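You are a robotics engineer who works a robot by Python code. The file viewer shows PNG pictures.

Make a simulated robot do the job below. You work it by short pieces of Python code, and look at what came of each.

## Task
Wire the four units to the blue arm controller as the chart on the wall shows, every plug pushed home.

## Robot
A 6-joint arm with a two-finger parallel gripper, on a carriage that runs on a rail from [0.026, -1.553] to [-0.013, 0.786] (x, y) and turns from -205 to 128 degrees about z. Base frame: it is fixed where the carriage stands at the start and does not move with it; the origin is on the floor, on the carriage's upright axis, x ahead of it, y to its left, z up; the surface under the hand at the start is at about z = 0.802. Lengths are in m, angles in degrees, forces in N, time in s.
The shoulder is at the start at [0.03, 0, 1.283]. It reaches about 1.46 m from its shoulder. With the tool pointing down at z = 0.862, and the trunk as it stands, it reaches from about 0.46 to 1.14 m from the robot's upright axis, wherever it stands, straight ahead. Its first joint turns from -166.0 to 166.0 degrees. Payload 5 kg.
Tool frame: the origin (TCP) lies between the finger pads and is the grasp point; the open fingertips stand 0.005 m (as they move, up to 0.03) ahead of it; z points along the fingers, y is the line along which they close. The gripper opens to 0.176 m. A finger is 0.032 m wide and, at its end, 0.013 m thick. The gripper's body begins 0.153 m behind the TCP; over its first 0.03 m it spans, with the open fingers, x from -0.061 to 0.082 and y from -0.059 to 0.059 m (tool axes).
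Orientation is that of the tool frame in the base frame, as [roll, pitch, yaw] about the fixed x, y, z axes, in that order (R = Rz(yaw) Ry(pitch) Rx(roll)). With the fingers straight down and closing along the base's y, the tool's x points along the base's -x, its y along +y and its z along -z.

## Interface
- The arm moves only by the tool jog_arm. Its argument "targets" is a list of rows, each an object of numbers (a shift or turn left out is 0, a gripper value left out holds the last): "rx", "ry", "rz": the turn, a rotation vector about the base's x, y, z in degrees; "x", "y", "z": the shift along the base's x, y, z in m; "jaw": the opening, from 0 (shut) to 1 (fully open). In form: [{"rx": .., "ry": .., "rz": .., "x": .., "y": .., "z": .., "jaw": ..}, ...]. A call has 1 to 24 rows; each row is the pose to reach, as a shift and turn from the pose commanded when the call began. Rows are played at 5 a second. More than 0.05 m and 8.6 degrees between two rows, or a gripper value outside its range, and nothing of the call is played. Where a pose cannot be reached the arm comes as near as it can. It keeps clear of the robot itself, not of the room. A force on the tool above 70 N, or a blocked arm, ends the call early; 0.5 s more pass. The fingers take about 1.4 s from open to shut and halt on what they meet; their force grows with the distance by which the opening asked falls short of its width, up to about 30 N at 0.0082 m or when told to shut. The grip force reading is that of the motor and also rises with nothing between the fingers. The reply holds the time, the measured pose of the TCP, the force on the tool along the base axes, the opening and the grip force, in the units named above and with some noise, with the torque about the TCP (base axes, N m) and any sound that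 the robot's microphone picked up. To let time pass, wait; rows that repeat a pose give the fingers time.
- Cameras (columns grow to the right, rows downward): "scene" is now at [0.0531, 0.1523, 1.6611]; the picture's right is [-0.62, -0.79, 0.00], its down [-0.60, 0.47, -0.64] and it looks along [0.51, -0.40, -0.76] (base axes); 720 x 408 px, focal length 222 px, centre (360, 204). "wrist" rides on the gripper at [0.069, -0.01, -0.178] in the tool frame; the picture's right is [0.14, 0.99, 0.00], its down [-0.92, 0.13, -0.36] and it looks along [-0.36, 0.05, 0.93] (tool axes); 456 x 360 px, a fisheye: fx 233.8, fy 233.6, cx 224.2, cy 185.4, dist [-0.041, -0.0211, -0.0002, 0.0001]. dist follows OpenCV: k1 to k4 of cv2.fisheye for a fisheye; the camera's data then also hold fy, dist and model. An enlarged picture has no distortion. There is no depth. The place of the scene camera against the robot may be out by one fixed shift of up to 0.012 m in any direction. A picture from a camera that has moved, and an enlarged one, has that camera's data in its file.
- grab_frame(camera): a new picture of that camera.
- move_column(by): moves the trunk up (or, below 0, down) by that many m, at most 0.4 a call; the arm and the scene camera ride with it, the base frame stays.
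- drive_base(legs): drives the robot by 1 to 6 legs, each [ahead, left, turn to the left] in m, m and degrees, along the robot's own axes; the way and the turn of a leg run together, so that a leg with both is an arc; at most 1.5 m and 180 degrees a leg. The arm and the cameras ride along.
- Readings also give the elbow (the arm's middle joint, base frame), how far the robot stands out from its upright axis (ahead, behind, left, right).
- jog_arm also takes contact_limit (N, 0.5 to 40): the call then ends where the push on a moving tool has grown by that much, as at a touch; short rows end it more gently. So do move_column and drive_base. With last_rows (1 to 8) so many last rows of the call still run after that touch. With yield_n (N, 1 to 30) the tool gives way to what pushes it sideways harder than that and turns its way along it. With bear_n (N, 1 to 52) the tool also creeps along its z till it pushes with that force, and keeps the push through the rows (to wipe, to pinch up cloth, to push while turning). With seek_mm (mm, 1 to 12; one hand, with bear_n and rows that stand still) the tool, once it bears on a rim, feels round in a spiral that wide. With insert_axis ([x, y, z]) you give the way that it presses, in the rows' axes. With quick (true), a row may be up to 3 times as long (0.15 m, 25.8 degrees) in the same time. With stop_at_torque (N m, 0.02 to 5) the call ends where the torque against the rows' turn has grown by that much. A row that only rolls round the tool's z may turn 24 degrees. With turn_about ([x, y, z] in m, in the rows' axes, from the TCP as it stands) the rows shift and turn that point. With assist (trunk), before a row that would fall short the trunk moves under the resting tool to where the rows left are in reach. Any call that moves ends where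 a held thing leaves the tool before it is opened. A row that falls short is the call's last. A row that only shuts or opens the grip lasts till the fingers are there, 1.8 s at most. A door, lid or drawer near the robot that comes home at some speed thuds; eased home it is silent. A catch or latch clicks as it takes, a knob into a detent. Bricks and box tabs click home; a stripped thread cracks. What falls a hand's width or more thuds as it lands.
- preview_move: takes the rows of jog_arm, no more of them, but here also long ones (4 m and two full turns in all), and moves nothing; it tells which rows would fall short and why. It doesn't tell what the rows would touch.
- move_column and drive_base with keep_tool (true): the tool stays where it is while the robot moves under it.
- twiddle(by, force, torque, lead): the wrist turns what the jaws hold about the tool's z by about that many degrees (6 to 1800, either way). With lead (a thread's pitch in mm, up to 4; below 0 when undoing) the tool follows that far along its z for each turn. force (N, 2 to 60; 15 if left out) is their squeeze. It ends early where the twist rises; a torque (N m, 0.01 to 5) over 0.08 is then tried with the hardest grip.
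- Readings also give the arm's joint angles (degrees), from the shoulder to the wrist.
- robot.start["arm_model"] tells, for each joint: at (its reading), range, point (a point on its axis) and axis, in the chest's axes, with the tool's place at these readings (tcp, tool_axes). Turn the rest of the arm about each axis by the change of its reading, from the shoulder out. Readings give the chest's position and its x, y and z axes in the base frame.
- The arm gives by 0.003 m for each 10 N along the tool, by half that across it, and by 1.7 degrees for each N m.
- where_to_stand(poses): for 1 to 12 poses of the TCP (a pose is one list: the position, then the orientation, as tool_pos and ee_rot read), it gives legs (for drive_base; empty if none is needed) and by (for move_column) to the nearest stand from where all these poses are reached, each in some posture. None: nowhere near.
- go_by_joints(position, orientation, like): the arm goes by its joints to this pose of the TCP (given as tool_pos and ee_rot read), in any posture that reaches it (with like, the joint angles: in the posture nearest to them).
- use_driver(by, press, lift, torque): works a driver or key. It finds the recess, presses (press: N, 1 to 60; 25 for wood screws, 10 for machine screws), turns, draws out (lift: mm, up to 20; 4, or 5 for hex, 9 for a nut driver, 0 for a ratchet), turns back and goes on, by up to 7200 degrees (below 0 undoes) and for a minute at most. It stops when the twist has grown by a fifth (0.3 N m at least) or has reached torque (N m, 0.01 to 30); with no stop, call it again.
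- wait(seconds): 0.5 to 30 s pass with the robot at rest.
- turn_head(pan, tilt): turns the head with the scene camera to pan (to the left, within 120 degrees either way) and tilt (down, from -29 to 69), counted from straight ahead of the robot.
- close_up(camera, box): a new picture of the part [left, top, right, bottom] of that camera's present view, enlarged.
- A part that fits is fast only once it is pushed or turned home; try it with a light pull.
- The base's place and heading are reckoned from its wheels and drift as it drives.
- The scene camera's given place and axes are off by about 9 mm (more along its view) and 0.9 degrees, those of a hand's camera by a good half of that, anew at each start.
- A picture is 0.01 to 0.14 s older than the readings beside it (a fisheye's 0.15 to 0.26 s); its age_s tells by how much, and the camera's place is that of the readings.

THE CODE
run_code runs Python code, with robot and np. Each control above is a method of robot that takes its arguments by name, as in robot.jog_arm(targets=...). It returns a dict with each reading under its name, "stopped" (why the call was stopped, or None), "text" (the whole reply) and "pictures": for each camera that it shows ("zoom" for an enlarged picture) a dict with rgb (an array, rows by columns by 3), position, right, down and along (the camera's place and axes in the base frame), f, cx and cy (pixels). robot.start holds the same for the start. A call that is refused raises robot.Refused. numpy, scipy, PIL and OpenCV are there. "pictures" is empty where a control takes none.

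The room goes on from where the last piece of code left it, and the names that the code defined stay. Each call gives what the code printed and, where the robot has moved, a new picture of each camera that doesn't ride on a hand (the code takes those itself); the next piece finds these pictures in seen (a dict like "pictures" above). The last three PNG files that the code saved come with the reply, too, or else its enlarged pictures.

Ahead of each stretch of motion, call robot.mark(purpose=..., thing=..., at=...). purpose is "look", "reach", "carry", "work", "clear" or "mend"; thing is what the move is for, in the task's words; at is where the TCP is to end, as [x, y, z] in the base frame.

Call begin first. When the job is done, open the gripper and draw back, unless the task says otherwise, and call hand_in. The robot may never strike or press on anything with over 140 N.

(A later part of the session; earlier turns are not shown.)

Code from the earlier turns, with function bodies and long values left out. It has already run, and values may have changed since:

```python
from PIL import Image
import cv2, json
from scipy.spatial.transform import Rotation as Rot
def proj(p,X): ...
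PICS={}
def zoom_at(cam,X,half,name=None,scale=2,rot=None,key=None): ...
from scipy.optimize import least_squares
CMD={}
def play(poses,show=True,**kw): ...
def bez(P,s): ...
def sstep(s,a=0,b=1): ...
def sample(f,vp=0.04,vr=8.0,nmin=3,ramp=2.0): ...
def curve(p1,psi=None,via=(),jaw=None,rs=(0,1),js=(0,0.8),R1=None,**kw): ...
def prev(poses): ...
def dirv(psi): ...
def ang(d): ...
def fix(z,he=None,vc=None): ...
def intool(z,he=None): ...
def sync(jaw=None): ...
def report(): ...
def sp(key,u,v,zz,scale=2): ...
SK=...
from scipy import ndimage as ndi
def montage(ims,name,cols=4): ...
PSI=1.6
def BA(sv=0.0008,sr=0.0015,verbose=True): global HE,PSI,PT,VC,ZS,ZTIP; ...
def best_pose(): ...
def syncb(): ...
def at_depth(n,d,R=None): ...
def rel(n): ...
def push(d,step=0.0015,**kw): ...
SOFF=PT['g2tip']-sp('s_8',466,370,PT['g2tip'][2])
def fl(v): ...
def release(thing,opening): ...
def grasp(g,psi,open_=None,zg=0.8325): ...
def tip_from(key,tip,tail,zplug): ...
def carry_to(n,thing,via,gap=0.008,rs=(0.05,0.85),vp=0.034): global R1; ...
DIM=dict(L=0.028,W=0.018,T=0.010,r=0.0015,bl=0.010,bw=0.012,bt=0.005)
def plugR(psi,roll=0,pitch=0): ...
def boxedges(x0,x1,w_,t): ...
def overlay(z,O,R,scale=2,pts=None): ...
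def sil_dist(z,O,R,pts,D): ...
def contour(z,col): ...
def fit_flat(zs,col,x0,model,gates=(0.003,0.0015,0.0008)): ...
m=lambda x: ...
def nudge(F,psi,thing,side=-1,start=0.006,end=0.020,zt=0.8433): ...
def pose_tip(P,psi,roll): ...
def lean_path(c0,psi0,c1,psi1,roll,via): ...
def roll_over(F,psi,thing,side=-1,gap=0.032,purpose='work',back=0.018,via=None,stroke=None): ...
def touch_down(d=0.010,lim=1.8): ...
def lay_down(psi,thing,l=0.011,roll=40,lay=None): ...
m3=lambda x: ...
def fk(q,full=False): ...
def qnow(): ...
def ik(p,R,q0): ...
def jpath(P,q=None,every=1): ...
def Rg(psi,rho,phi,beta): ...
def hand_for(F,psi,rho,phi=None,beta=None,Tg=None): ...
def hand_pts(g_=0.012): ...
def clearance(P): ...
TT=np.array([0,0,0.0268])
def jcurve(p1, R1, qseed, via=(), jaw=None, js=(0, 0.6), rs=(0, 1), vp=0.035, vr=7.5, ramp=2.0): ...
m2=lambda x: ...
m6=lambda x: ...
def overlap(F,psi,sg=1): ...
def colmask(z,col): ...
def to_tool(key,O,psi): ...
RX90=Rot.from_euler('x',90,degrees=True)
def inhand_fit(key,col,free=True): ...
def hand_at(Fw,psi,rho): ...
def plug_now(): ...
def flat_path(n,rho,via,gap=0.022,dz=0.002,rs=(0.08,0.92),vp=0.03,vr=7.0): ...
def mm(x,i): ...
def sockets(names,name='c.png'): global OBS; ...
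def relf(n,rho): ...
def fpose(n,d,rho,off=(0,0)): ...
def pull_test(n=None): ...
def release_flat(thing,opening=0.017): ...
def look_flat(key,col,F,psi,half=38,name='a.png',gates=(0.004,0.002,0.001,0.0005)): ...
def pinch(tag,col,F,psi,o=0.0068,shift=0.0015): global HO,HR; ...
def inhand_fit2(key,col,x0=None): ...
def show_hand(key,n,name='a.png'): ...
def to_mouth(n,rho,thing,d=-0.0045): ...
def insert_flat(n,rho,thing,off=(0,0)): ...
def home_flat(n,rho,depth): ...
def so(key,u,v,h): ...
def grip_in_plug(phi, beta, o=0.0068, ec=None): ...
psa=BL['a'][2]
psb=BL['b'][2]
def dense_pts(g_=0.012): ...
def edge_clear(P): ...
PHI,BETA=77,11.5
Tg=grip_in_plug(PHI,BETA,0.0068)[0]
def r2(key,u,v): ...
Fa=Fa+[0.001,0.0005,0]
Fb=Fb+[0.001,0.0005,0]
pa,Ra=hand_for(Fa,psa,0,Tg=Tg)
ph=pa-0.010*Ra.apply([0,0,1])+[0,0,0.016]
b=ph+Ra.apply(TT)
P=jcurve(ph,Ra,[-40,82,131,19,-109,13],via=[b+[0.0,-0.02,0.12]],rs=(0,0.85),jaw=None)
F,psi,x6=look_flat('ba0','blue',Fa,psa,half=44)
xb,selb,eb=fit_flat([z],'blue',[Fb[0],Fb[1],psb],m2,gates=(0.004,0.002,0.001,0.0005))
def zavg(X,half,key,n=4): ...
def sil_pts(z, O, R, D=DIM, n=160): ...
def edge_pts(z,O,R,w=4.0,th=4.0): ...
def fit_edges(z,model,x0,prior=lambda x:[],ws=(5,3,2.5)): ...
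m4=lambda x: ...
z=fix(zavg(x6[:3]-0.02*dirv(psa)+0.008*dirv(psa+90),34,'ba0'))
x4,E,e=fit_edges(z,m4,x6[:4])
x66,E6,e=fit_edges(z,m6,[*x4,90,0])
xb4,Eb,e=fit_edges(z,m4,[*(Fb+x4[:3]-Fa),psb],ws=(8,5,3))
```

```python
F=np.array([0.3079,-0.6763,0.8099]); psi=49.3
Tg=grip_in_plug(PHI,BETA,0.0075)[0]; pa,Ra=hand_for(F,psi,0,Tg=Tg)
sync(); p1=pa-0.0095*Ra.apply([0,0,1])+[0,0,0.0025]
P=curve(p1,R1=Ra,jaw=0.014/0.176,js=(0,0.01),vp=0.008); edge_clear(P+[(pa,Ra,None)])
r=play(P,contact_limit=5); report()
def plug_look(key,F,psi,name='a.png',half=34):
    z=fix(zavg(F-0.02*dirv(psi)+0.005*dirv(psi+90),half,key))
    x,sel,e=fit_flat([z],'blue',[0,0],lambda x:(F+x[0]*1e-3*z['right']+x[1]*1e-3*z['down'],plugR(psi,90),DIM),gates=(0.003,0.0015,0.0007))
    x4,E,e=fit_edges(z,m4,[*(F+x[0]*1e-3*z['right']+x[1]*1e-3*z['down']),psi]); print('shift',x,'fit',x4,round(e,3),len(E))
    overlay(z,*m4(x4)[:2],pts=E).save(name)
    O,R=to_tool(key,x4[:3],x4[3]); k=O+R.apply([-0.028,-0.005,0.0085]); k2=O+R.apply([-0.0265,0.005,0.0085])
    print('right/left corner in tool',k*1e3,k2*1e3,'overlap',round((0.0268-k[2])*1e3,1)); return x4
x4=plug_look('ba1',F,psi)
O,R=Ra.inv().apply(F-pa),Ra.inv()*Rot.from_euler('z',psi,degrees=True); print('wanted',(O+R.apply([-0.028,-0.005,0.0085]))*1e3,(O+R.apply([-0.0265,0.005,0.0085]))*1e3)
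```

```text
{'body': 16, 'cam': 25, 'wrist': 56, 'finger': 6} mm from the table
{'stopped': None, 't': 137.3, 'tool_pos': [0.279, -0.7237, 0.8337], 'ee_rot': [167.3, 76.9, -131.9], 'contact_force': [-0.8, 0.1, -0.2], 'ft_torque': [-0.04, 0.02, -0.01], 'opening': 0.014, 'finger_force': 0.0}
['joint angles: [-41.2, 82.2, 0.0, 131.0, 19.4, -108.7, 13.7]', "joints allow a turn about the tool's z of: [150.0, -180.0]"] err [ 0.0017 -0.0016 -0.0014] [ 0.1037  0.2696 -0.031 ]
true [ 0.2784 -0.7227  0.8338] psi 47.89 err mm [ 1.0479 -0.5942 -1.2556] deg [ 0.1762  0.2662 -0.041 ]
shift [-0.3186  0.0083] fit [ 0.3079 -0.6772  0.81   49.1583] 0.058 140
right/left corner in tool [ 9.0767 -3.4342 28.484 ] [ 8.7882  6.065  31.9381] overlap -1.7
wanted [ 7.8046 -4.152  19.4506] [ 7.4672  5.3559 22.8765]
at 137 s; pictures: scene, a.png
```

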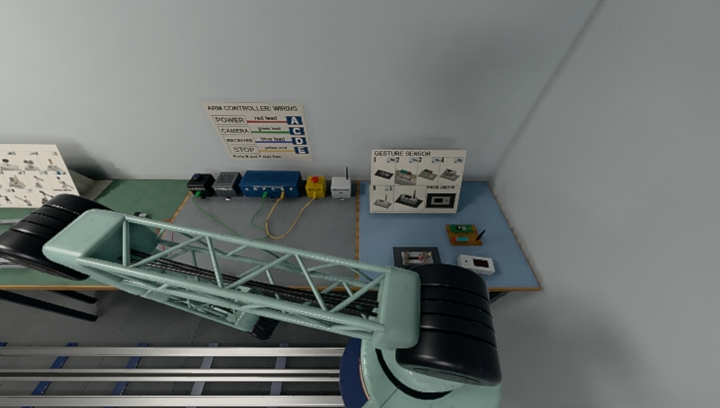

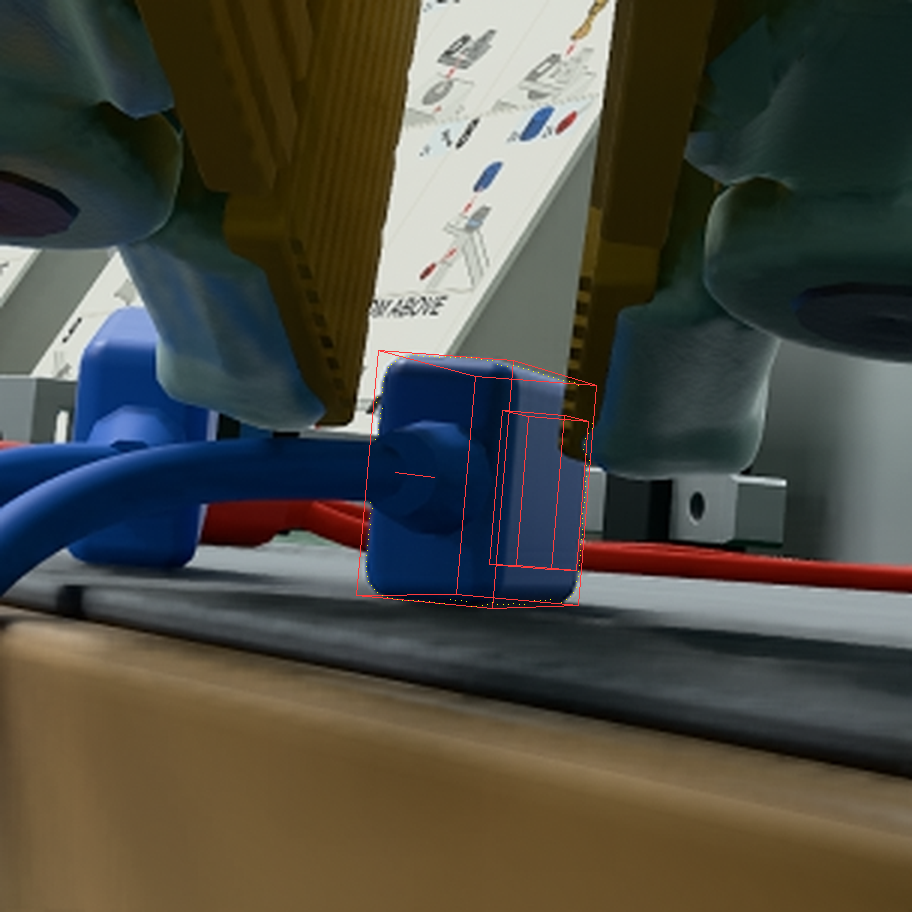

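```python
p2=CMD['p']+Ra.apply([0.0008,0.0004,0.0091])
r=play([(CMD['p']+(p2-CMD['p'])*s,Ra,None) for s in (0.3,0.75,1)],contact_limit=5); report()
x4=plug_look('ba2',x4[:3],x4[3],'b.png')
HO,HR=to_tool('ba2',x4[:3],x4[3]); k=HO+HR.apply([-0.028,-0.005,0.0085]); ov=(0.0268-k[2])*1e3
if 6.0<ov<8.8 and abs(k[1]+0.00415)<0.0009 and k[0]<0.0098 and not r['stopped']:
    r=play([(CMD['p'],CMD['R'],0.0068/0.176)])
    x5=plug_look('ba3',x4[:3],x4[3],'a.png')
```

```text
{'stopped': None, 't': 138.4, 'tool_pos': [0.2818, -0.7156, 0.8324], 'ee_rot': [167.2, 77.0, -131.8], 'contact_force': [-0.1, -0.3, 0.4], 'ft_torque': [-0.01, 0.02, 0.0], 'opening': 0.014, 'finger_force': 0.1}
['joint angles: [-40.8, 82.1, 0.0, 129.9, 19.0, -107.6, 13.1]', "joints allow a turn about the tool's z of: [160.0, -180.0]"] err [ 0.0007 -0.0013  0.0001] [0.1928 0.2199 0.1667]
true [ 0.2823 -0.7149  0.8322] psi 48.04 err mm [ 1.1443 -0.6019 -0.1328] deg [0.2209 0.2142 0.0713]
shift [-0.0313  1.3172] fit [ 0.31   -0.6736  0.8116 47.7781] 0.059 139
right/left corner in tool [ 7.0167 -3.1061 23.2467] [ 6.6696  6.3006 26.9404] overlap 3.6
at 138 s; pictures: scene, b.png
```

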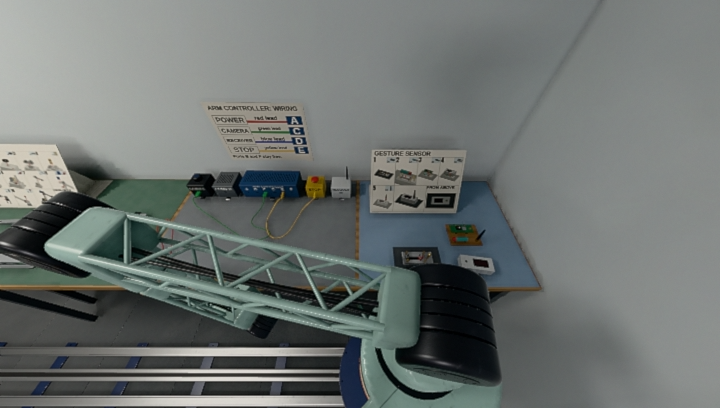

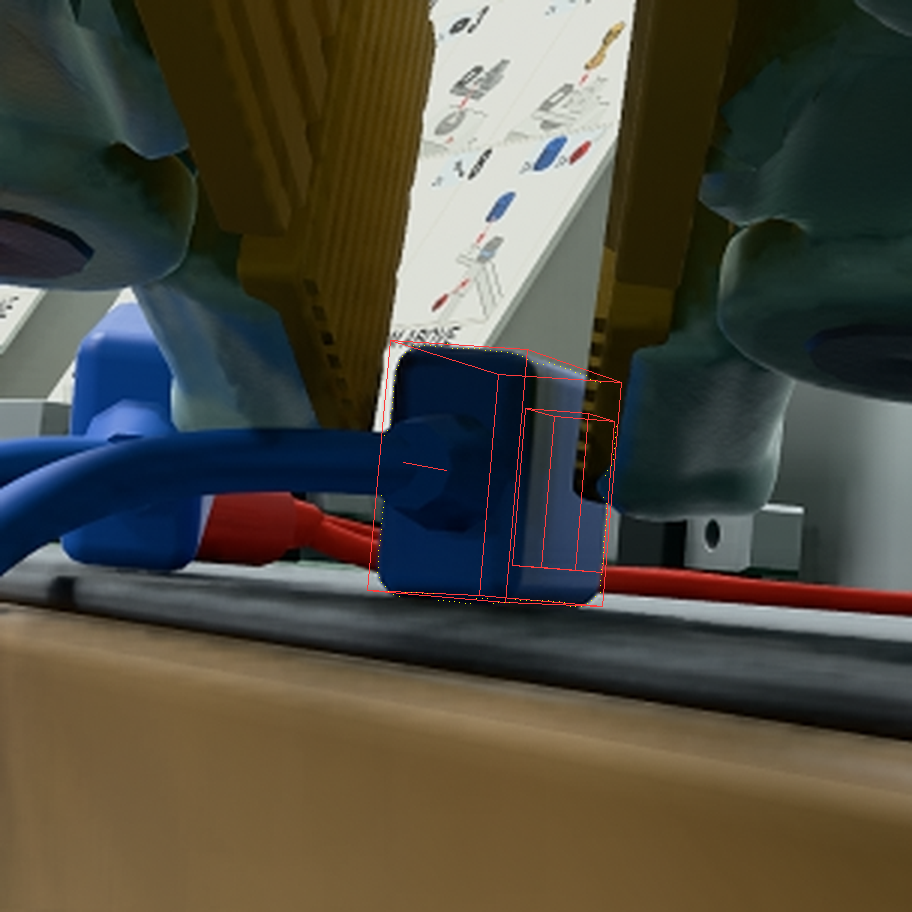

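```python
def enh(key,box,sc=4,g=0.6):
    a=PICS[key]['rgb'].astype(np.float32)[::-1,::-1][box[1]:box[3],box[0]:box[2]]
    return cv2.resize((255*(a/255)**g).astype(np.uint8),None,fx=sc,fy=sc,interpolation=cv2.INTER_CUBIC)
Image.fromarray(np.concatenate([enh('ba1',(140,150,330,320)),enh('ba2',(140,150,330,320))],1)).save('a.png')
for k in ('ba1','ba2'): print(PICS[k]['f'],PICS[k]['cx'],PICS[k]['cy'],PICS[k]['age_s'],fix(PICS[k])['position'])
z=fix(zavg(x4[:3]-0.02*dirv(psi)+0.005*dirv(psi+90),60,'ba2w'))
Image.fromarray(enh('ba2w',(0,0,456,456),2,0.7)).save('b.png')
```

```text
1509.9 188.7 426.1 0.193 [ 0.1973 -0.8895  0.8075]
1512.8 181.4 406.2 0.188 [ 0.2016 -0.8818  0.8056]
at 138 s; pictures: a.png, b.png
```

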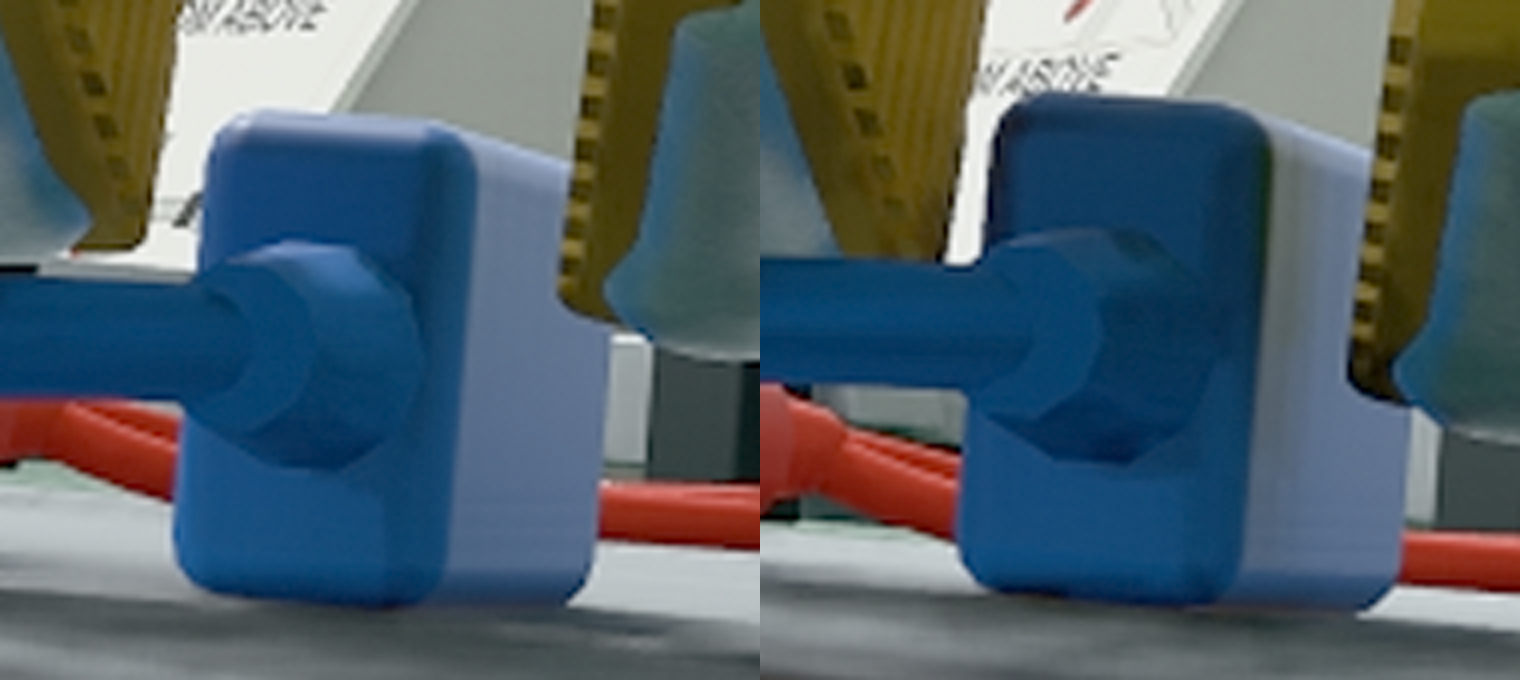

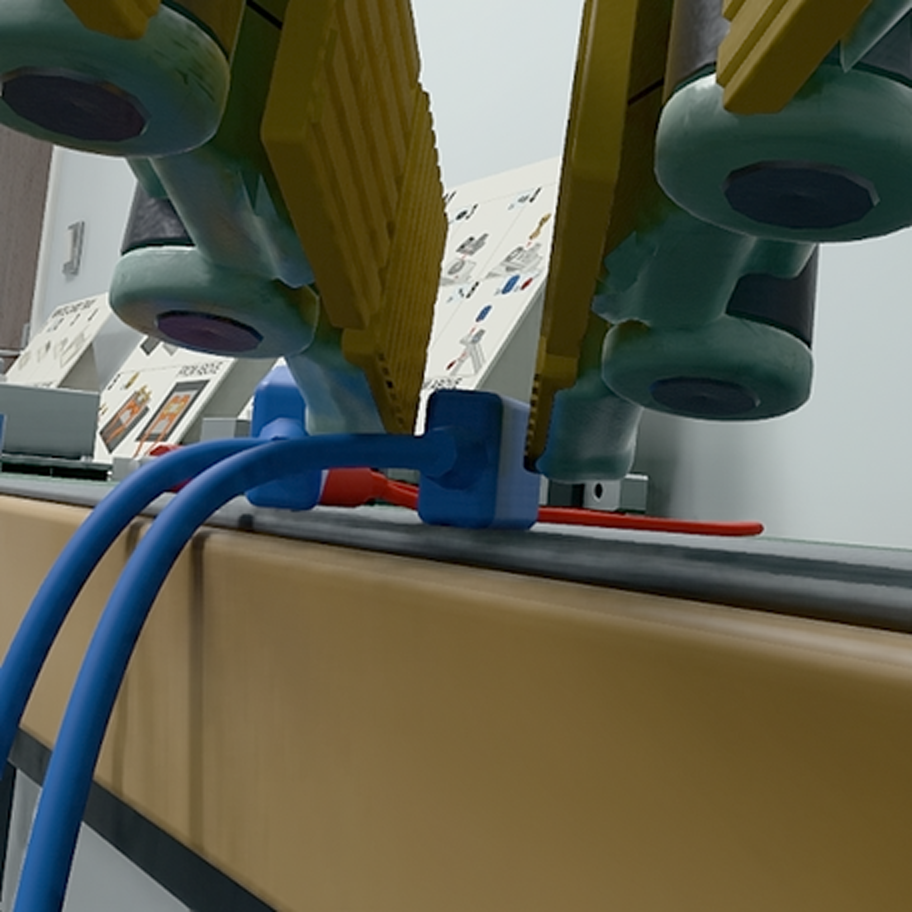

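```python
Fg=np.array([0.3079,-0.6765,0.8105]); pg=49.2; Rp=plugR(pg,90); ims=[]
for key in ('ba0','ba1','ba2'):
    z=fix(PICS[key]); C=Fg-0.026*dirv(pg); v=C-z['position']; d=np.linalg.norm(v); v/=d
    ex=np.cross(v,[0,0,1.]); ex/=np.linalg.norm(ex); ey=np.cross(v,ex)
    a=np.arange(-0.011,0.014,0.00005); b=np.arange(-0.013,0.013,0.00005)
    X=C+a[None,:,None]*ex+b[:,None,None]*ey-z['position']; dd=X@z['along']
    im=cv2.remap(z['rgb'].astype(np.float32),(z['cx']+z['f']*(X@z['right'])/dd).astype(np.float32),(z['cy']+z['f']*(X@z['down'])/dd).astype(np.float32),cv2.INTER_CUBIC)
    ims.append((255*(np.clip(im,0,255)/255)**0.6).astype(np.uint8))
    pr=im[:,(a>-0.0025)&(a<0.0015)].mean(1); print(key,'assumed distance',round(d*1e3,1))
    for nm,lo,hi in (('top',-0.011,-0.0065),('bot',0.0062,0.0105)):
        m=(b>lo)&(b<hi); print(' ',nm,[(round(t*1e3,1),*np.round(c[[0,2]]).astype(int).tolist()) for t,c in zip(b[m][::3],pr[m][::3])])
Image.fromarray(np.concatenate(ims,1)).save('a.png')
```

```text
ba0 assumed distance 216.4
  top [(np.float64(-11.0), 22, 27), (np.float64(-10.8), 42, 47), (np.float64(-10.7), 83, 90), (np.float64(-10.5), 63, 71), (np.float64(-10.4), 41, 49), (np.float64(-10.2), 43, 52), (np.float64(-10.1), 44, 53), (np.float64(-9.9), 43, 52), (np.float64(-9.8), 43, 53), (np.float64(-9.6), 43, 53), (np.float64(-9.5), 42, 52), (np.float64(-9.3), 42, 51), (np.float64(-9.2), 41, 50), (np.float64(-9.0), 40, 50), (np.float64(-8.9), 41, 50), (np.float64(-8.7), 39, 49), (np.float64(-8.6), 33, 48), (np.float64(-8.4), 54, 81), (np.float64(-8.3), 99, 146), (np.float64(-8.1), 105, 167), (np.float64(-8.0), 84, 152), (np.float64(-7.8), 83, 149), (np.float64(-7.7), 81, 146), (np.float64(-7.5), 59, 128), (np.float64(-7.4), 34, 109), (np.float64(-7.2), 18, 97), (np.float64(-7.1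), 10, 90), (np.float64(-6.9), 6, 84), (np.float64(-6.8), 3, 79), (np.float64(-6.6), 3, 77)]
  bot [(np.float64(6.2), 4, 85), (np.float64(6.4), 5, 86), (np.float64(6.5), 4, 87), (np.float64(6.7), 5, 88), (np.float64(6.8), 5, 89), (np.float64(7.0), 5, 89), (np.float64(7.1), 5, 90), (np.float64(7.3), 5, 90), (np.float64(7.4), 4, 89), (np.float64(7.6), 3, 86), (np.float64(7.7), 2, 81), (np.float64(7.9), 2, 75), (np.float64(8.0), 1, 68), (np.float64(8.2), 0, 60), (np.float64(8.3), 0, 54), (np.float64(8.5), 1, 49), (np.float64(8.6), 0, 43), (np.float64(8.8), 4, 39), (np.float64(8.9), 15, 39), (np.float64(9.1), 24, 39), (np.float64(9.2), 31, 42), (np.float64(9.4), 37, 47), (np.float64(9.5), 40, 51), (np.float64(9.7), 44, 54), (np.float64(9.8), 45, 56), (np.float64(10.0), 43, 53), (np.float64(10.1), 42, 52), (np.float64(10.3), 47, 57), (np.float64(10.4), 56, 66)]
ba1 assumed distance 214.8
  top [(np.float64(-11.0), 191, 186), (np.float64(-10.8), 210, 205), (np.float64(-10.7), 210, 205), (np.float64(-10.5), 206, 201), (np.float64(-10.4), 204, 199), (np.float64(-10.2), 202, 197), (np.float64(-10.1), 200, 195), (np.float64(-9.9), 198, 192), (np.float64(-9.8), 195, 190), (np.float64(-9.6), 192, 187), (np.float64(-9.5), 189, 184), (np.float64(-9.3), 187, 182), (np.float64(-9.2), 185, 179), (np.float64(-9.0), 183, 178), (np.float64(-8.9), 180, 175), (np.float64(-8.7), 178, 173), (np.float64(-8.6), 176, 170), (np.float64(-8.4), 173, 168), (np.float64(-8.3), 170, 173), (np.float64(-8.1), 163, 184), (np.float64(-8.0), 134, 178), (np.float64(-7.8), 116, 170), (np.float64(-7.7), 118, 172), (np.float64(-7.5), 99, 152), (np.float64(-7.4), 64, 120), (np.float64(-7.2), 37, 95), (np.float64(-7.1), 20, 78), (np.float64(-6.9), 11, 66), (np.float64(-6.8), 6, 59), (np.float64(-6.6), 4, 58)]
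  bot [(np.float64(6.2), 5, 79), (np.float64(6.4), 4, 79), (np.float64(6.5), 4, 79), (np.float64(6.7), 4, 79), (np.float64(6.8), 4, 79), (np.float64(7.0), 5, 78), (np.float64(7.1), 4, 78), (np.float64(7.3), 4, 79), (np.float64(7.4), 4, 80), (np.float64(7.6), 4, 79), (np.float64(7.7), 3, 76), (np.float64(7.9), 2, 73), (np.float64(8.0), 2, 68), (np.float64(8.2), 1, 61), (np.float64(8.3), 1, 55), (np.float64(8.5), 1, 50), (np.float64(8.6), 1, 43), (np.float64(8.8), 0, 36), (np.float64(8.9), 5, 31), (np.float64(9.1), 20, 36), (np.float64(9.2), 29, 38), (np.float64(9.4), 29, 35), (np.float64(9.5), 28, 34), (np.float64(9.7), 28, 35), (np.float64(9.8), 29, 35), (np.float64(10.0), 29, 36), (np.float64(10.1), 31, 39), (np.float64(10.3), 35, 43), (np.float64(10.4), 40, 48)]
ba2 assumed distance 206.0
  top [(np.float64(-11.0), 212, 204), (np.float64(-10.8), 215, 207), (np.float64(-10.7), 204, 197), (np.float64(-10.5), 198, 193), (np.float64(-10.4), 199, 195), (np.float64(-10.2), 193, 189), (np.float64(-10.1), 193, 189), (np.float64(-9.9), 196, 192), (np.float64(-9.8), 202, 198), (np.float64(-9.6), 198, 196), (np.float64(-9.5), 174, 180), (np.float64(-9.3), 94, 112), (np.float64(-9.2), 29, 58), (np.float64(-9.0), 17, 53), (np.float64(-8.9), 14, 51), (np.float64(-8.7), 9, 46), (np.float64(-8.6), 6, 43), (np.float64(-8.4), 5, 42), (np.float64(-8.3), 4, 42), (np.float64(-8.1), 3, 42), (np.float64(-8.0), 4, 45), (np.float64(-7.8), 4, 47), (np.float64(-7.7), 4, 48), (np.float64(-7.5), 3, 48), (np.float64(-7.4), 3, 49), (np.float64(-7.2), 3, 49), (np.float64(-7.1), 3, 49), (np.float64(-6.9), 3, 49), (np.float64(-6.8), 3, 49), (np.float64(-6.6), 3, 49)]
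  bot [(np.float64(6.2), 2, 75), (np.float64(6.4), 2, 73), (np.float64(6.5), 2, 70), (np.float64(6.7), 2, 65), (np.float64(6.8), 1, 58), (np.float64(7.0), 1, 49), (np.float64(7.1), 1, 42), (np.float64(7.3), 1, 32), (np.float64(7.4), 0, 23), (np.float64(7.6), 4, 17), (np.float64(7.7), 13, 19), (np.float64(7.9), 18, 21), (np.float64(8.0), 21, 25), (np.float64(8.2), 28, 34), (np.float64(8.3), 37, 43), (np.float64(8.5), 43, 50), (np.float64(8.6), 47, 55), (np.float64(8.8), 51, 59), (np.float64(8.9), 54, 63), (np.float64(9.1), 57, 66), (np.float64(9.2), 55, 65), (np.float64(9.4), 54, 64), (np.float64(9.5), 56, 66), (np.float64(9.7), 56, 66), (np.float64(9.8), 55, 65), (np.float64(10.0), 51, 61), (np.float64(10.1), 44, 53), (np.float64(10.3), 36, 45), (np.float64(10.4), 33, 41)]
at 138 s; pictures: a.png
```

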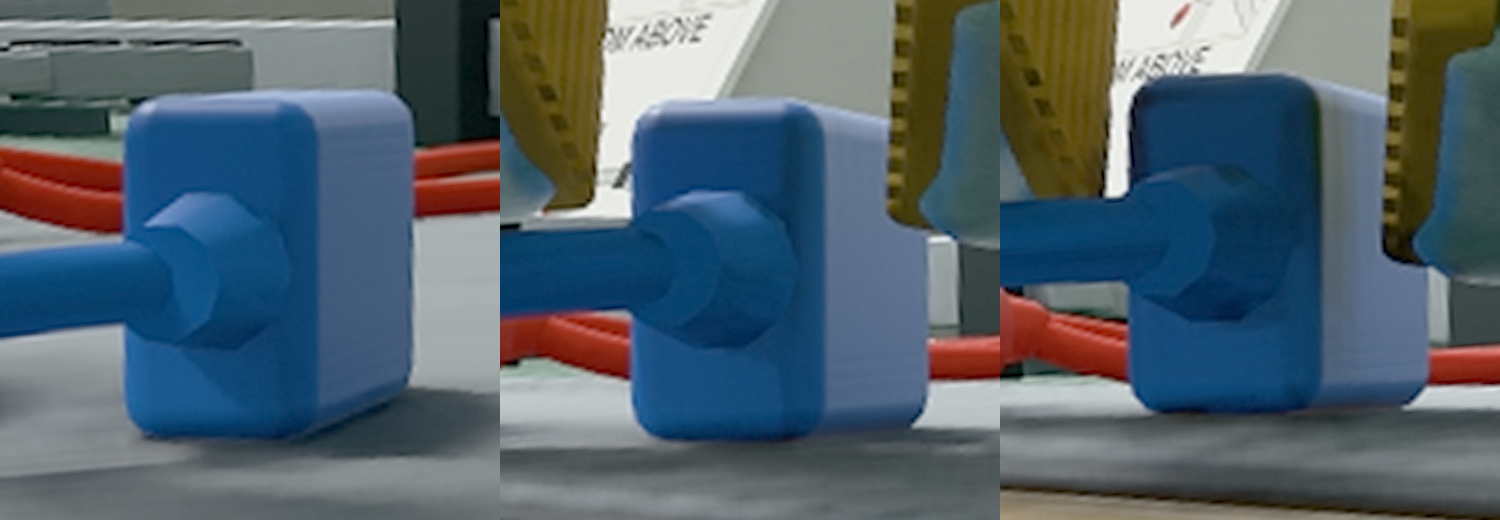

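```python
def rear_view(z,C,up=(0,0,1.),name=None):
    v=C-z['position']; d=np.linalg.norm(v); v=v/d; ex=np.cross(v,up); ex/=np.linalg.norm(ex); ey=np.cross(v,ex)
    a=np.arange(-0.014,0.016,0.00004); b=np.arange(-0.014,0.014,0.00004)
    X=C+a[None,:,None]*ex+b[:,None,None]*ey-z['position']; dd=X@z['along']
    im=cv2.remap(z['rgb'].astype(np.float32),(z['cx']+z['f']*(X@z['right'])/dd).astype(np.float32),(z['cy']+z['f']*(X@z['down'])/dd).astype(np.float32),cv2.INTER_CUBIC)
    return {'rgb':(255*(np.clip(im,0,255)/255)**0.6).astype(np.uint8),'position':z['position'],'right':ex,'down':ey,'along':v,'f':d/0.00004,'cx':350.,'cy':350.,'cam':'virtual'}
def outline(z,O,R):
    im=z['rgb'].copy(); P_,N=sil_pts(z,O,R,n=120)
    for q in P_: cv2.circle(im,(int(round(q[0])),int(round(q[1]))),1,(255,40,40),-1)
    for a,b in boxedges(0,DIM['bl'],DIM['bw'],DIM['bt']): cv2.line(im,*[tuple(np.round(proj(z,O+R.apply(x))).astype(int).tolist()) for x in(a,b)],(255,230,0),1)
    return im
z=fix(PICS['ba2']); zv=rear_view(z,Fg-0.026*dirv(pg))
Fe=Fg-0.00086*zv['down']+0.00035*zv['right']
HO,HR=to_tool('ba2',Fe,49.2); k=HO+HR.apply([-0.028,-0.005,0.0085]); k2=HO+HR.apply([-0.0265,0.005,0.0085]); print(k*1e3,k2*1e3,(0.0268-k[2])*1e3)
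Image.fromarray(outline(zv,Fe,plugR(49.2,90))).save('b.png')
```

```text
[ 7.9852 -3.7863 19.8345] [ 7.6939  5.7087 23.2999] 6.965528333062386
at 138 s; pictures: b.png
```

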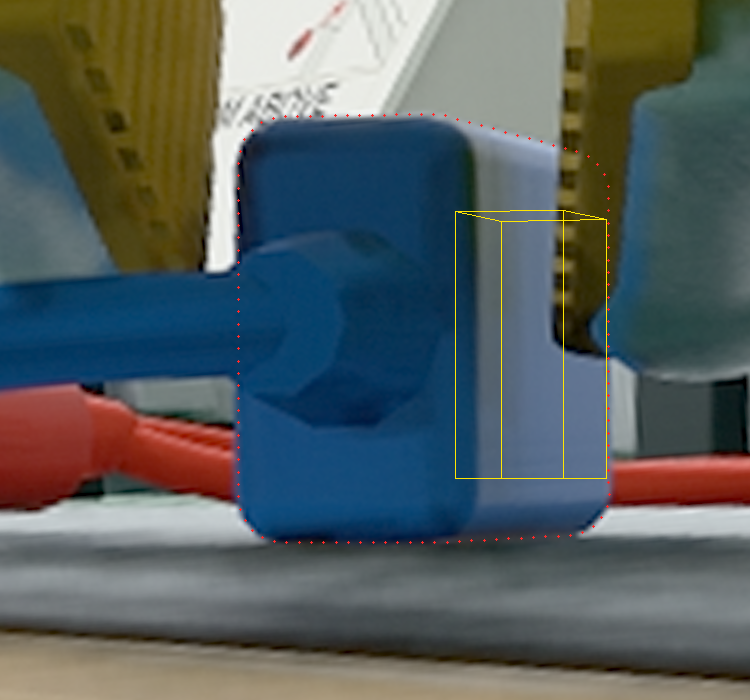

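```python
r=play([(CMD['p'],CMD['R'],0.0068/0.176)])
def hand_view(key,O=None,R=None,name='a.png',grab=True):
    O=HO if O is None else O; R=HR if R is None else R
    if grab: Fw,Rw=plug_now(); zavg(Fw+Rw.apply([-0.018,0,0]),34,key)
    zv=rear_view(intool(PICS[key]),HO+HR.apply([-0.026,0,0]),HR.apply([0,0,1.]))
    Image.fromarray(outline(zv,O,R*RX90)).save(name); return zv
zv=hand_view('ba3')
```

```text
{'stopped': None, 't': 139.0, 'tool_pos': [0.2817, -0.7157, 0.8327], 'ee_rot': [167.2, 77.0, -131.8], 'contact_force': [-0.1, -0.7, 0.4], 'ft_torque': [0.02, -0.02, 0.01], 'opening': 0.0104, 'finger_force': 10.4}
['mean force: [-0.27, 0.17, 0.3]', 'joint angles: [-40.8, 82.0, 0.0, 130.0, 19.0, -107.6, 13.1]', "joints allow a turn about the tool's z of: [160.0, -180.0]"] err [ 0.0006 -0.0014  0.0004] [0.1928 0.2199 0.1667]
at 139 s; pictures: scene, a.png
```

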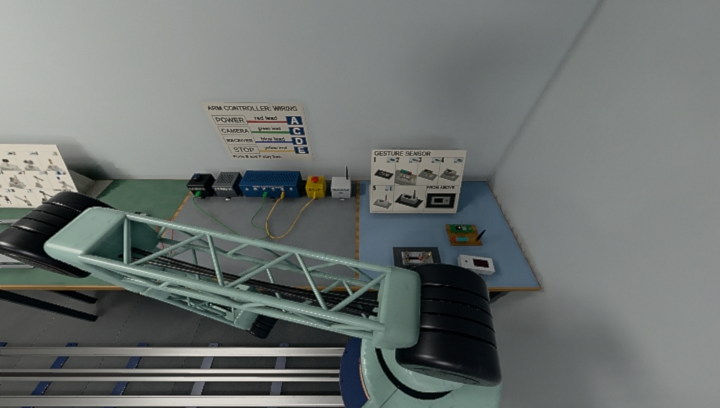

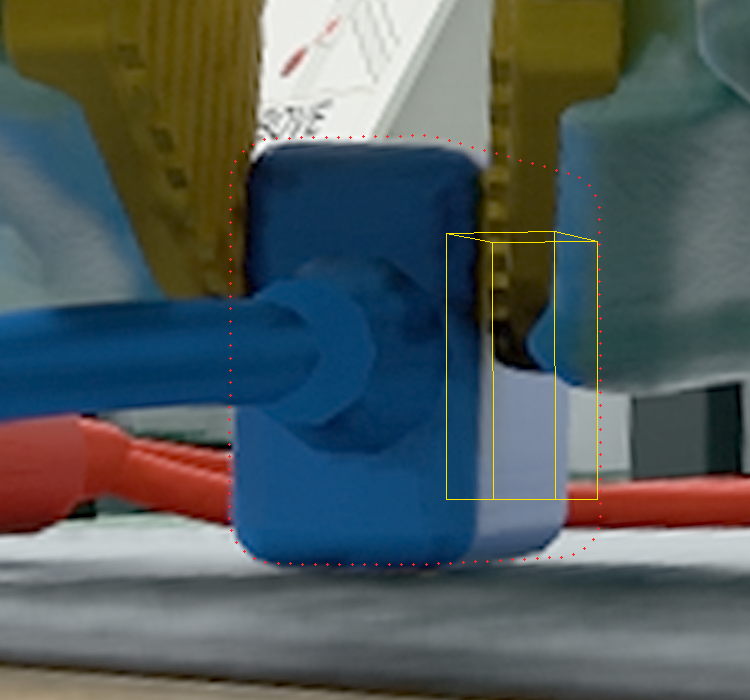

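```python
def finger_mask(z,g_):
    occ=np.zeros(z['rgb'].shape[:2],np.uint8)
    for b in ([[xx,yy,zz] for xx in(-.017,.0172) for yy in(-g_+0.0006,-g_-0.02) for zz in(0.015,0.029)],):
        cv2.fillConvexPoly(occ,cv2.convexHull(np.array([proj(z,v) for v in b]).astype(np.int32)),1)
    return occ
def inhand_edges(key,x0,ws=(4,3,2.5),sp_=(0.02,0.1,0.02)):
    z=intool(PICS[key]); C=HO+HR.apply([-0.026,0,0]); v=C-z['position']; v/=np.linalg.norm(v); ex=np.cross(v,HR.apply([0,0,1.])); ex/=np.linalg.norm(ex); ey=np.cross(v,ex)
    occ=finger_mask(z,PICS[key]['S']['opening']/2)
    def m(x):
        R=HR*Rot.from_rotvec(x[2:5],degrees=True); return C+1e-3*(x[0]*ex+x[1]*ey)+R.apply([0.026,0,0]),R*RX90,DIM
    x=np.array(x0,float)
    for w in ws:
        E=edge_pts(z,*m(x)[:2],w=w); E=E[occ[E[:,1].astype(int),E[:,0].astype(int)]==0]
        s=least_squares(lambda x:np.r_[sil_dist(z,*m(x)[:2],E,DIM)*1e3,(x[2:5]-np.array(x0[2:5]))*sp_],x,loss='cauchy',f_scale=0.08); x=s.x
    print('right, down mm; roll, pitch, yaw deg',x,np.median(np.abs(s.fun)),len(E)); O,R,_=m(x); return O,R*RX90.inv()
O_,R_=inhand_edges('ba3',[0.35,0.15,2.3,0,4.3]); zv=hand_view('ba3',O_,R_,grab=False)
print('beta now',np.degrees(np.arcsin(R_.apply([0,1.,0])[2])), R_.apply([0,1.,0]))
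HO0,HR0=HO.copy(),HR; HO,HR=O_,R_
for pit in (0,1.5,3):
    R=Rot.from_euler('ZYX',[PSI,pit,-90],degrees=True)*HR.inv(); p=SK['D']-R.apply(HO); clearance([(p,R,None)]); print(p+R.apply([0,0,-0.153]),R.apply([1,0,0]))
```

```text
right, down mm; roll, pitch, yaw deg [ 0.2819  0.1903  2.7063 -0.9718  3.9821] 0.03772408847137459 109
beta now 7.2300985930734605 [-0.0252  0.9917  0.1259]
{'body': [2.0, 174.0, 291.0], 'cam': [55.0, 214.0, 329.0], 'wrist': [10.0, 305.0, 423.0], 'finger': [9.0, 13.0, 128.0]} (table, boxes, wall mm)
[ 0.5216 -0.8083  0.8639] [-0.2259 -0.9738  0.0252]
{'body': [7.0, 172.0, 289.0], 'cam': [61.0, 213.0, 327.0], 'wrist': [18.0, 303.0, 421.0], 'finger': [11.0, 12.0, 127.0]} (table, boxes, wall mm)
[ 0.5222 -0.8083  0.8689] [-0.2252 -0.9738  0.0315]
{'body': [12.0, 170.0, 286.0], 'cam': [66.0, 211.0, 325.0], 'wrist': [27.0, 301.0, 418.0], 'finger': [12.0, 12.0, 127.0]} (table, boxes, wall mm)
[ 0.523  -0.8083  0.874 ] [-0.2243 -0.9738  0.0378]
at 139 s; pictures: a.png
```

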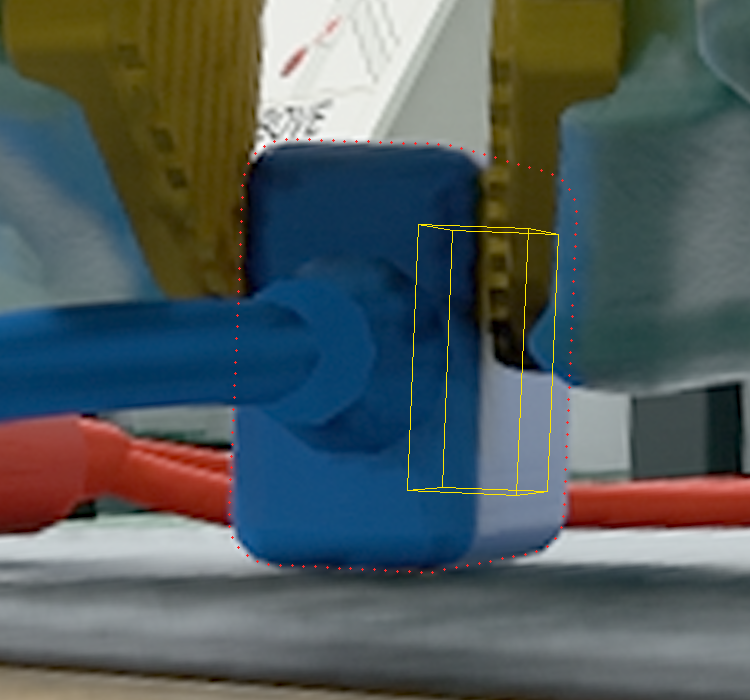

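```python
O_,R_=HO,HR; HO,HR=HO0,HR0
O_,R_=inhand_edges('ba3',[0.3,0.15,2.3,0,4.1],sp_=(0.3,0.3,0.02)); HO,HR=O_,R_
PIT=2.4
def Rsock(psi,rho,t=1): return Rot.from_euler('ZYX',[psi,PIT*t,rho*t],degrees=True)
def hand_at(Fw,psi,rho):
    # Fw as for a level plug; the lean is about the blade's tip
    Rp=Rsock(psi,rho); R=Rp*HR.inv(); return np.array(Fw)+0.009*dirv(psi)-Rp.apply([0.009,0,0])-R.apply(HO),R
def flat_path(n,rho,via,gap=0.022,dz=0.002,rs=(0.08,0.92),vp=0.03,vr=7.0,ramp=3.0):
    F0=CMD['p']+CMD['R'].apply(HO); R0=CMD['R']*HR; psi0=ang(R0.apply([1,0,0])); F1=SK[n]-(0.009+gap)*dirv(PSI)+[0,0,dz]
    dR=(Rot.from_euler('z',-psi0,degrees=True)*R0).as_rotvec()
    def f(s):
        t=sstep(s,*rs); R=Rsock(psi0+(PSI-psi0)*t,rho,t)*Rot.from_rotvec(dR*(1-t))*HR.inv()
        return bez([F0,*via,F1],s)-R.apply(HO),R,None
    return sample(f,vp=vp,vr=vr,ramp=ramp)
sync(); F0=plug_now()[0]
P=flat_path('D',-90,[F0+[0.012,0.004,0.13],np.array([0.50,-0.80,0.93]),np.array([0.63,-0.868,0.89])],gap=0.018,dz=0.005,rs=(0.12,0.88),vp=0.026,ramp=4.0)
jpath(P); clearance(P); edge_clear(P); prev(P)
print(np.round([p+R.apply(HO) for p,R,_ in P],3))
```

```text
right, down mm; roll, pitch, yaw deg [ 0.2849  0.1903  2.6135 -0.9655  4.0131] 0.03741367766288742 109
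[[ -41   82  130   19 -108   13]
 [ -41   81  131   19 -108   13]
 [ -40   80  132   18 -108   13]
 [ -39   78  134   17 -108   12]
 [ -37   76  136   16 -108   10]
 [ -36   74  137   18 -106    7]
 [ -37   73  137   23 -103    3]
 [ -38   71  137   29 -100   -1]
 [ -39   70  136   34  -96   -6]
 [ -39   69  135   39  -93  -12]
 [ -40   69  133   44  -89  -18]
 [ -40   68  131   50  -86  -25]
 [ -40   68  128   55  -83  -32]
 [ -40   68  126   60  -81  -40]
 [ -40   69  122   65  -80  -48]
 [ -39   69  119   69  -79  -57]
 [ -38   70  116   74  -78  -65]
 [ -37   71  112   78  -78  -74]
 [ -36   73  108   81  -79  -83]
 [ -34   74  104   84  -80  -90]
 [ -32   76  102   84  -80  -94]
 [ -31   77  100   83  -80  -95]
 [ -29   77   99   82  -80  -95]
 [ -29   78   99   82  -80  -95]
 [ -29   78   98   81  -80  -95]]
{'body': [8.0, 198.0, 314.0], 'cam': [-24.0, 239.0, 353.0], 'wrist': [29.0, 329.0, 446.0], 'finger': [11.0, 39.0, 154.0]} (table, boxes, wall mm)
{'body': 15, 'cam': 19, 'wrist': 29, 'finger': 11} mm from the table
25 every row is in reach
[[ 0.307 -0.676  0.815]
 [ 0.309 -0.676  0.825]
 [ 0.313 -0.677  0.84 ]
 [ 0.323 -0.683  0.859]
 [ 0.34  -0.692  0.878]
 [ 0.361 -0.705  0.892]
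 [ 0.384 -0.719  0.901]
 [ 0.404 -0.731  0.906]
 [ 0.422 -0.742  0.909]
 [ 0.44  -0.753  0.911]
 [ 0.457 -0.763  0.911]
 [ 0.474 -0.773  0.911]
 [ 0.49  -0.783  0.91 ]
 [ 0.507 -0.793  0.909]
 [ 0.524 -0.802  0.906]
 [ 0.541 -0.811  0.903]
 [ 0.559 -0.821  0.9  ]
 [ 0.578 -0.83   0.895]
 [ 0.6   -0.84   0.889]
 [ 0.622 -0.849  0.881]
 [ 0.644 -0.857  0.872]
 [ 0.664 -0.862  0.862]
 [ 0.678 -0.864  0.854]
 [ 0.686 -0.864  0.849]
 [ 0.689 -0.864  0.847]]
at 139 s; pictures: scene
```

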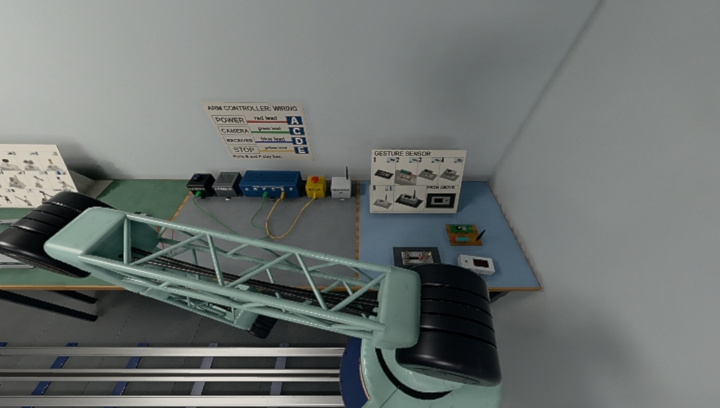

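```python
P=flat_path('D',-90,[F0+[0.008,0.004,0.14],np.array([0.49,-0.80,0.93]),np.array([0.63,-0.868,0.89])],gap=0.018,dz=0.006,rs=(0.10,0.90),vp=0.027,vr=7.3,ramp=3.5)
edge_clear(P); print(len(P)); assert len(P)<=24
robot.mark(purpose='carry',thing='blue lead plug to port D',at=fl(P[-1][0]))
r=play(P); report()
zv=hand_view('ba4')
w=robot.grab_frame(camera='wrist')['pictures']['wrist']
Image.fromarray(w['rgb'].astype(np.uint8)).resize((912,720),Image.LANCZOS).rotate(180).save('b.png')
sockets(['A','B','D','F','REC','POW'])
```

```text
{'body': 16, 'cam': 23, 'wrist': 30, 'finger': 11} mm from the table
24
{'stopped': None, 't': 144.5, 'tool_pos': [0.6422, -0.8439, 0.8509], 'ee_rot': [-99.5, -2.2, -103.4], 'contact_force': [0.7, 0.3, 0.4], 'ft_torque': [0.0, 0.02, 0.01], 'opening': 0.0104, 'finger_force': 10.4}
['joint angles: [-28.6, 78.1, 0.0, 98.3, 81.9, -80.0, -95.9]', "joints allow a turn about the tool's z of: [260.0, -70.0]"] err [-0.0003 -0.0004 -0.0017] [-0.2796  0.0098 -0.4146]
true [ 0.6425 -0.8438  0.8506] psi 76.68 err mm [-0.0472 -0.3184 -1.9555] deg [-0.2189  0.0485 -0.3358]
A@144.5 [6.5 6.4] [-0.02    1.2311 -0.782 ]
B@144.5 rejected (np.float64(13.100000000000001), np.float64(2.9000000000000004))
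D@144.5 rejected (np.float64(8.8), np.float64(8.0))
F@144.5 [4.4 4.3] [ 0.0002 -0.0125 -0.515 ]
POW@144.5 [6.6 6.4] [-0.0254  1.5602 -0.7826]
at 145 s; pictures: scene, a.png, b.png, c.png
```

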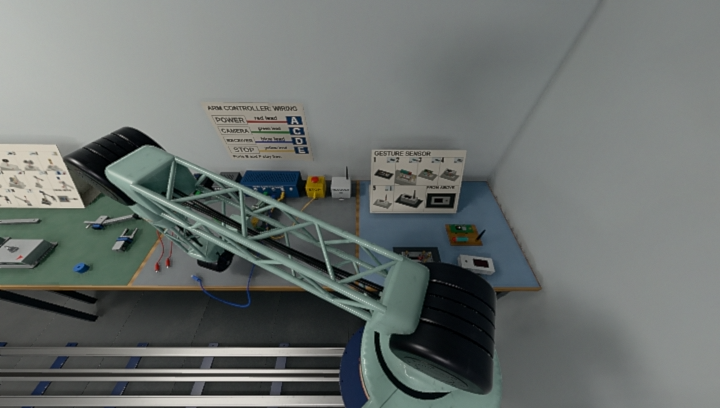

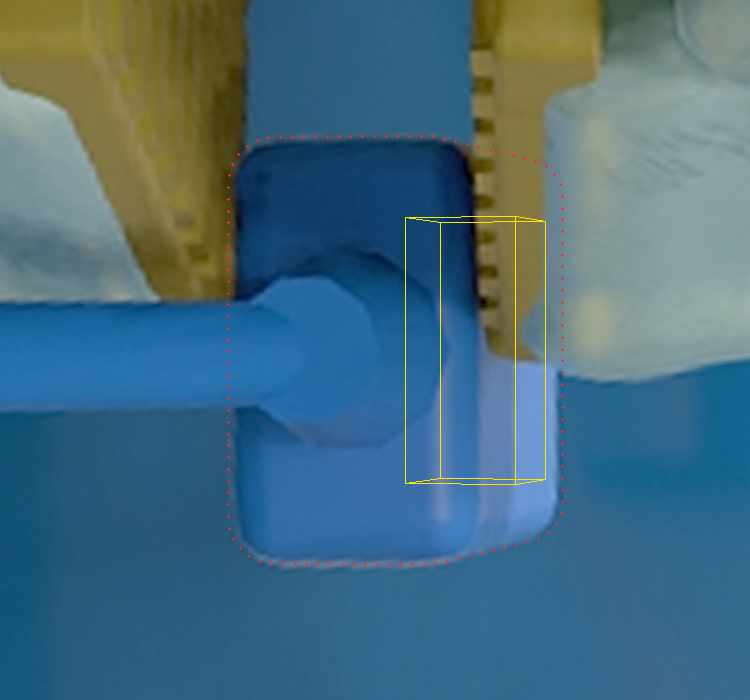

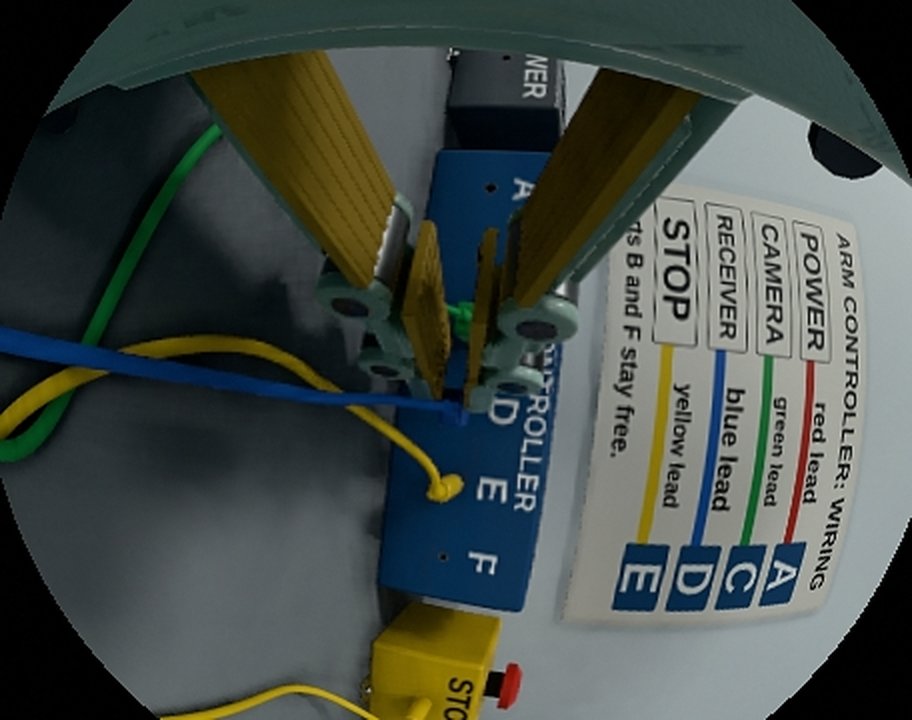

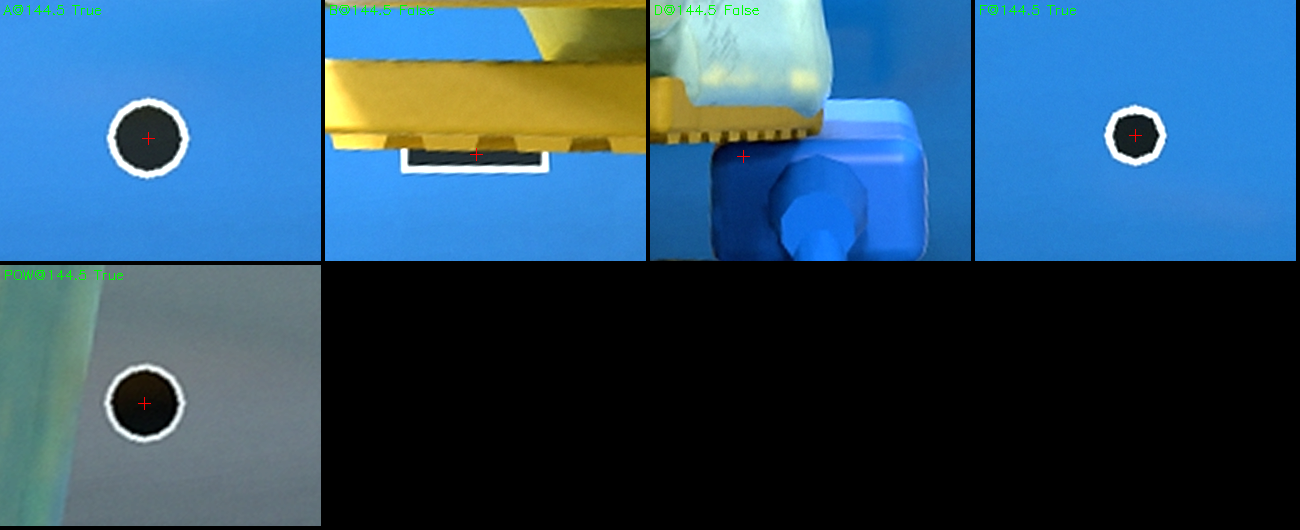

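```python
BA(verbose=False)
O_,R_=inhand_edges('ba4',[0,0,0,0,0.4],ws=(2.5,2,2),sp_=(0.3,0.3,0.05)); hand_view('ba4',O_,R_,grab=False)
relf('D',-90)
zoom_at('scene',np.array([0.28,-0.70,0.78]),34,'b.png',key='bl_s3')
clearance([(*best_pose(),None),(*fpose('D',-0.0045,-90),None)])
```

```text
frame shift mm/deg [-0.3776 -0.1029] -0.18964778060255955
HE mm [-3.3389 -3.2346  3.7634] deg [-0.1245 -0.3446  0.1019] sd [0.2636 0.2388 0.281 ] [0.0415 0.0397 0.0453] 
ztip 0.0292 dz -0.0002 line [0.7144 0.0148 0.8419] psi 0.85 sd [0.0008 0.0021 0.0003] cost 94.9 159
144.5 [ 0.5278 -0.2531  0.2604] [ 0.0539 -0.0038  0.0097]
right, down mm; roll, pitch, yaw deg [ 0.15    0.1203 -0.1485 -0.5769  1.4044] 0.041330793294933554 111
blade tip rel. socket (in, left, up) mm [-16.75  -1.21   4.  ] rot [-0.2   2.44 -0.24]
{'body': [11.0, 185.0, 301.0], 'cam': [64.0, 226.0, 341.0], 'wrist': [24.0, 316.0, 433.0], 'finger': [12.0, 26.0, 141.0]} (table, boxes, wall mm)
at 145 s; pictures: a.png, b.png
```

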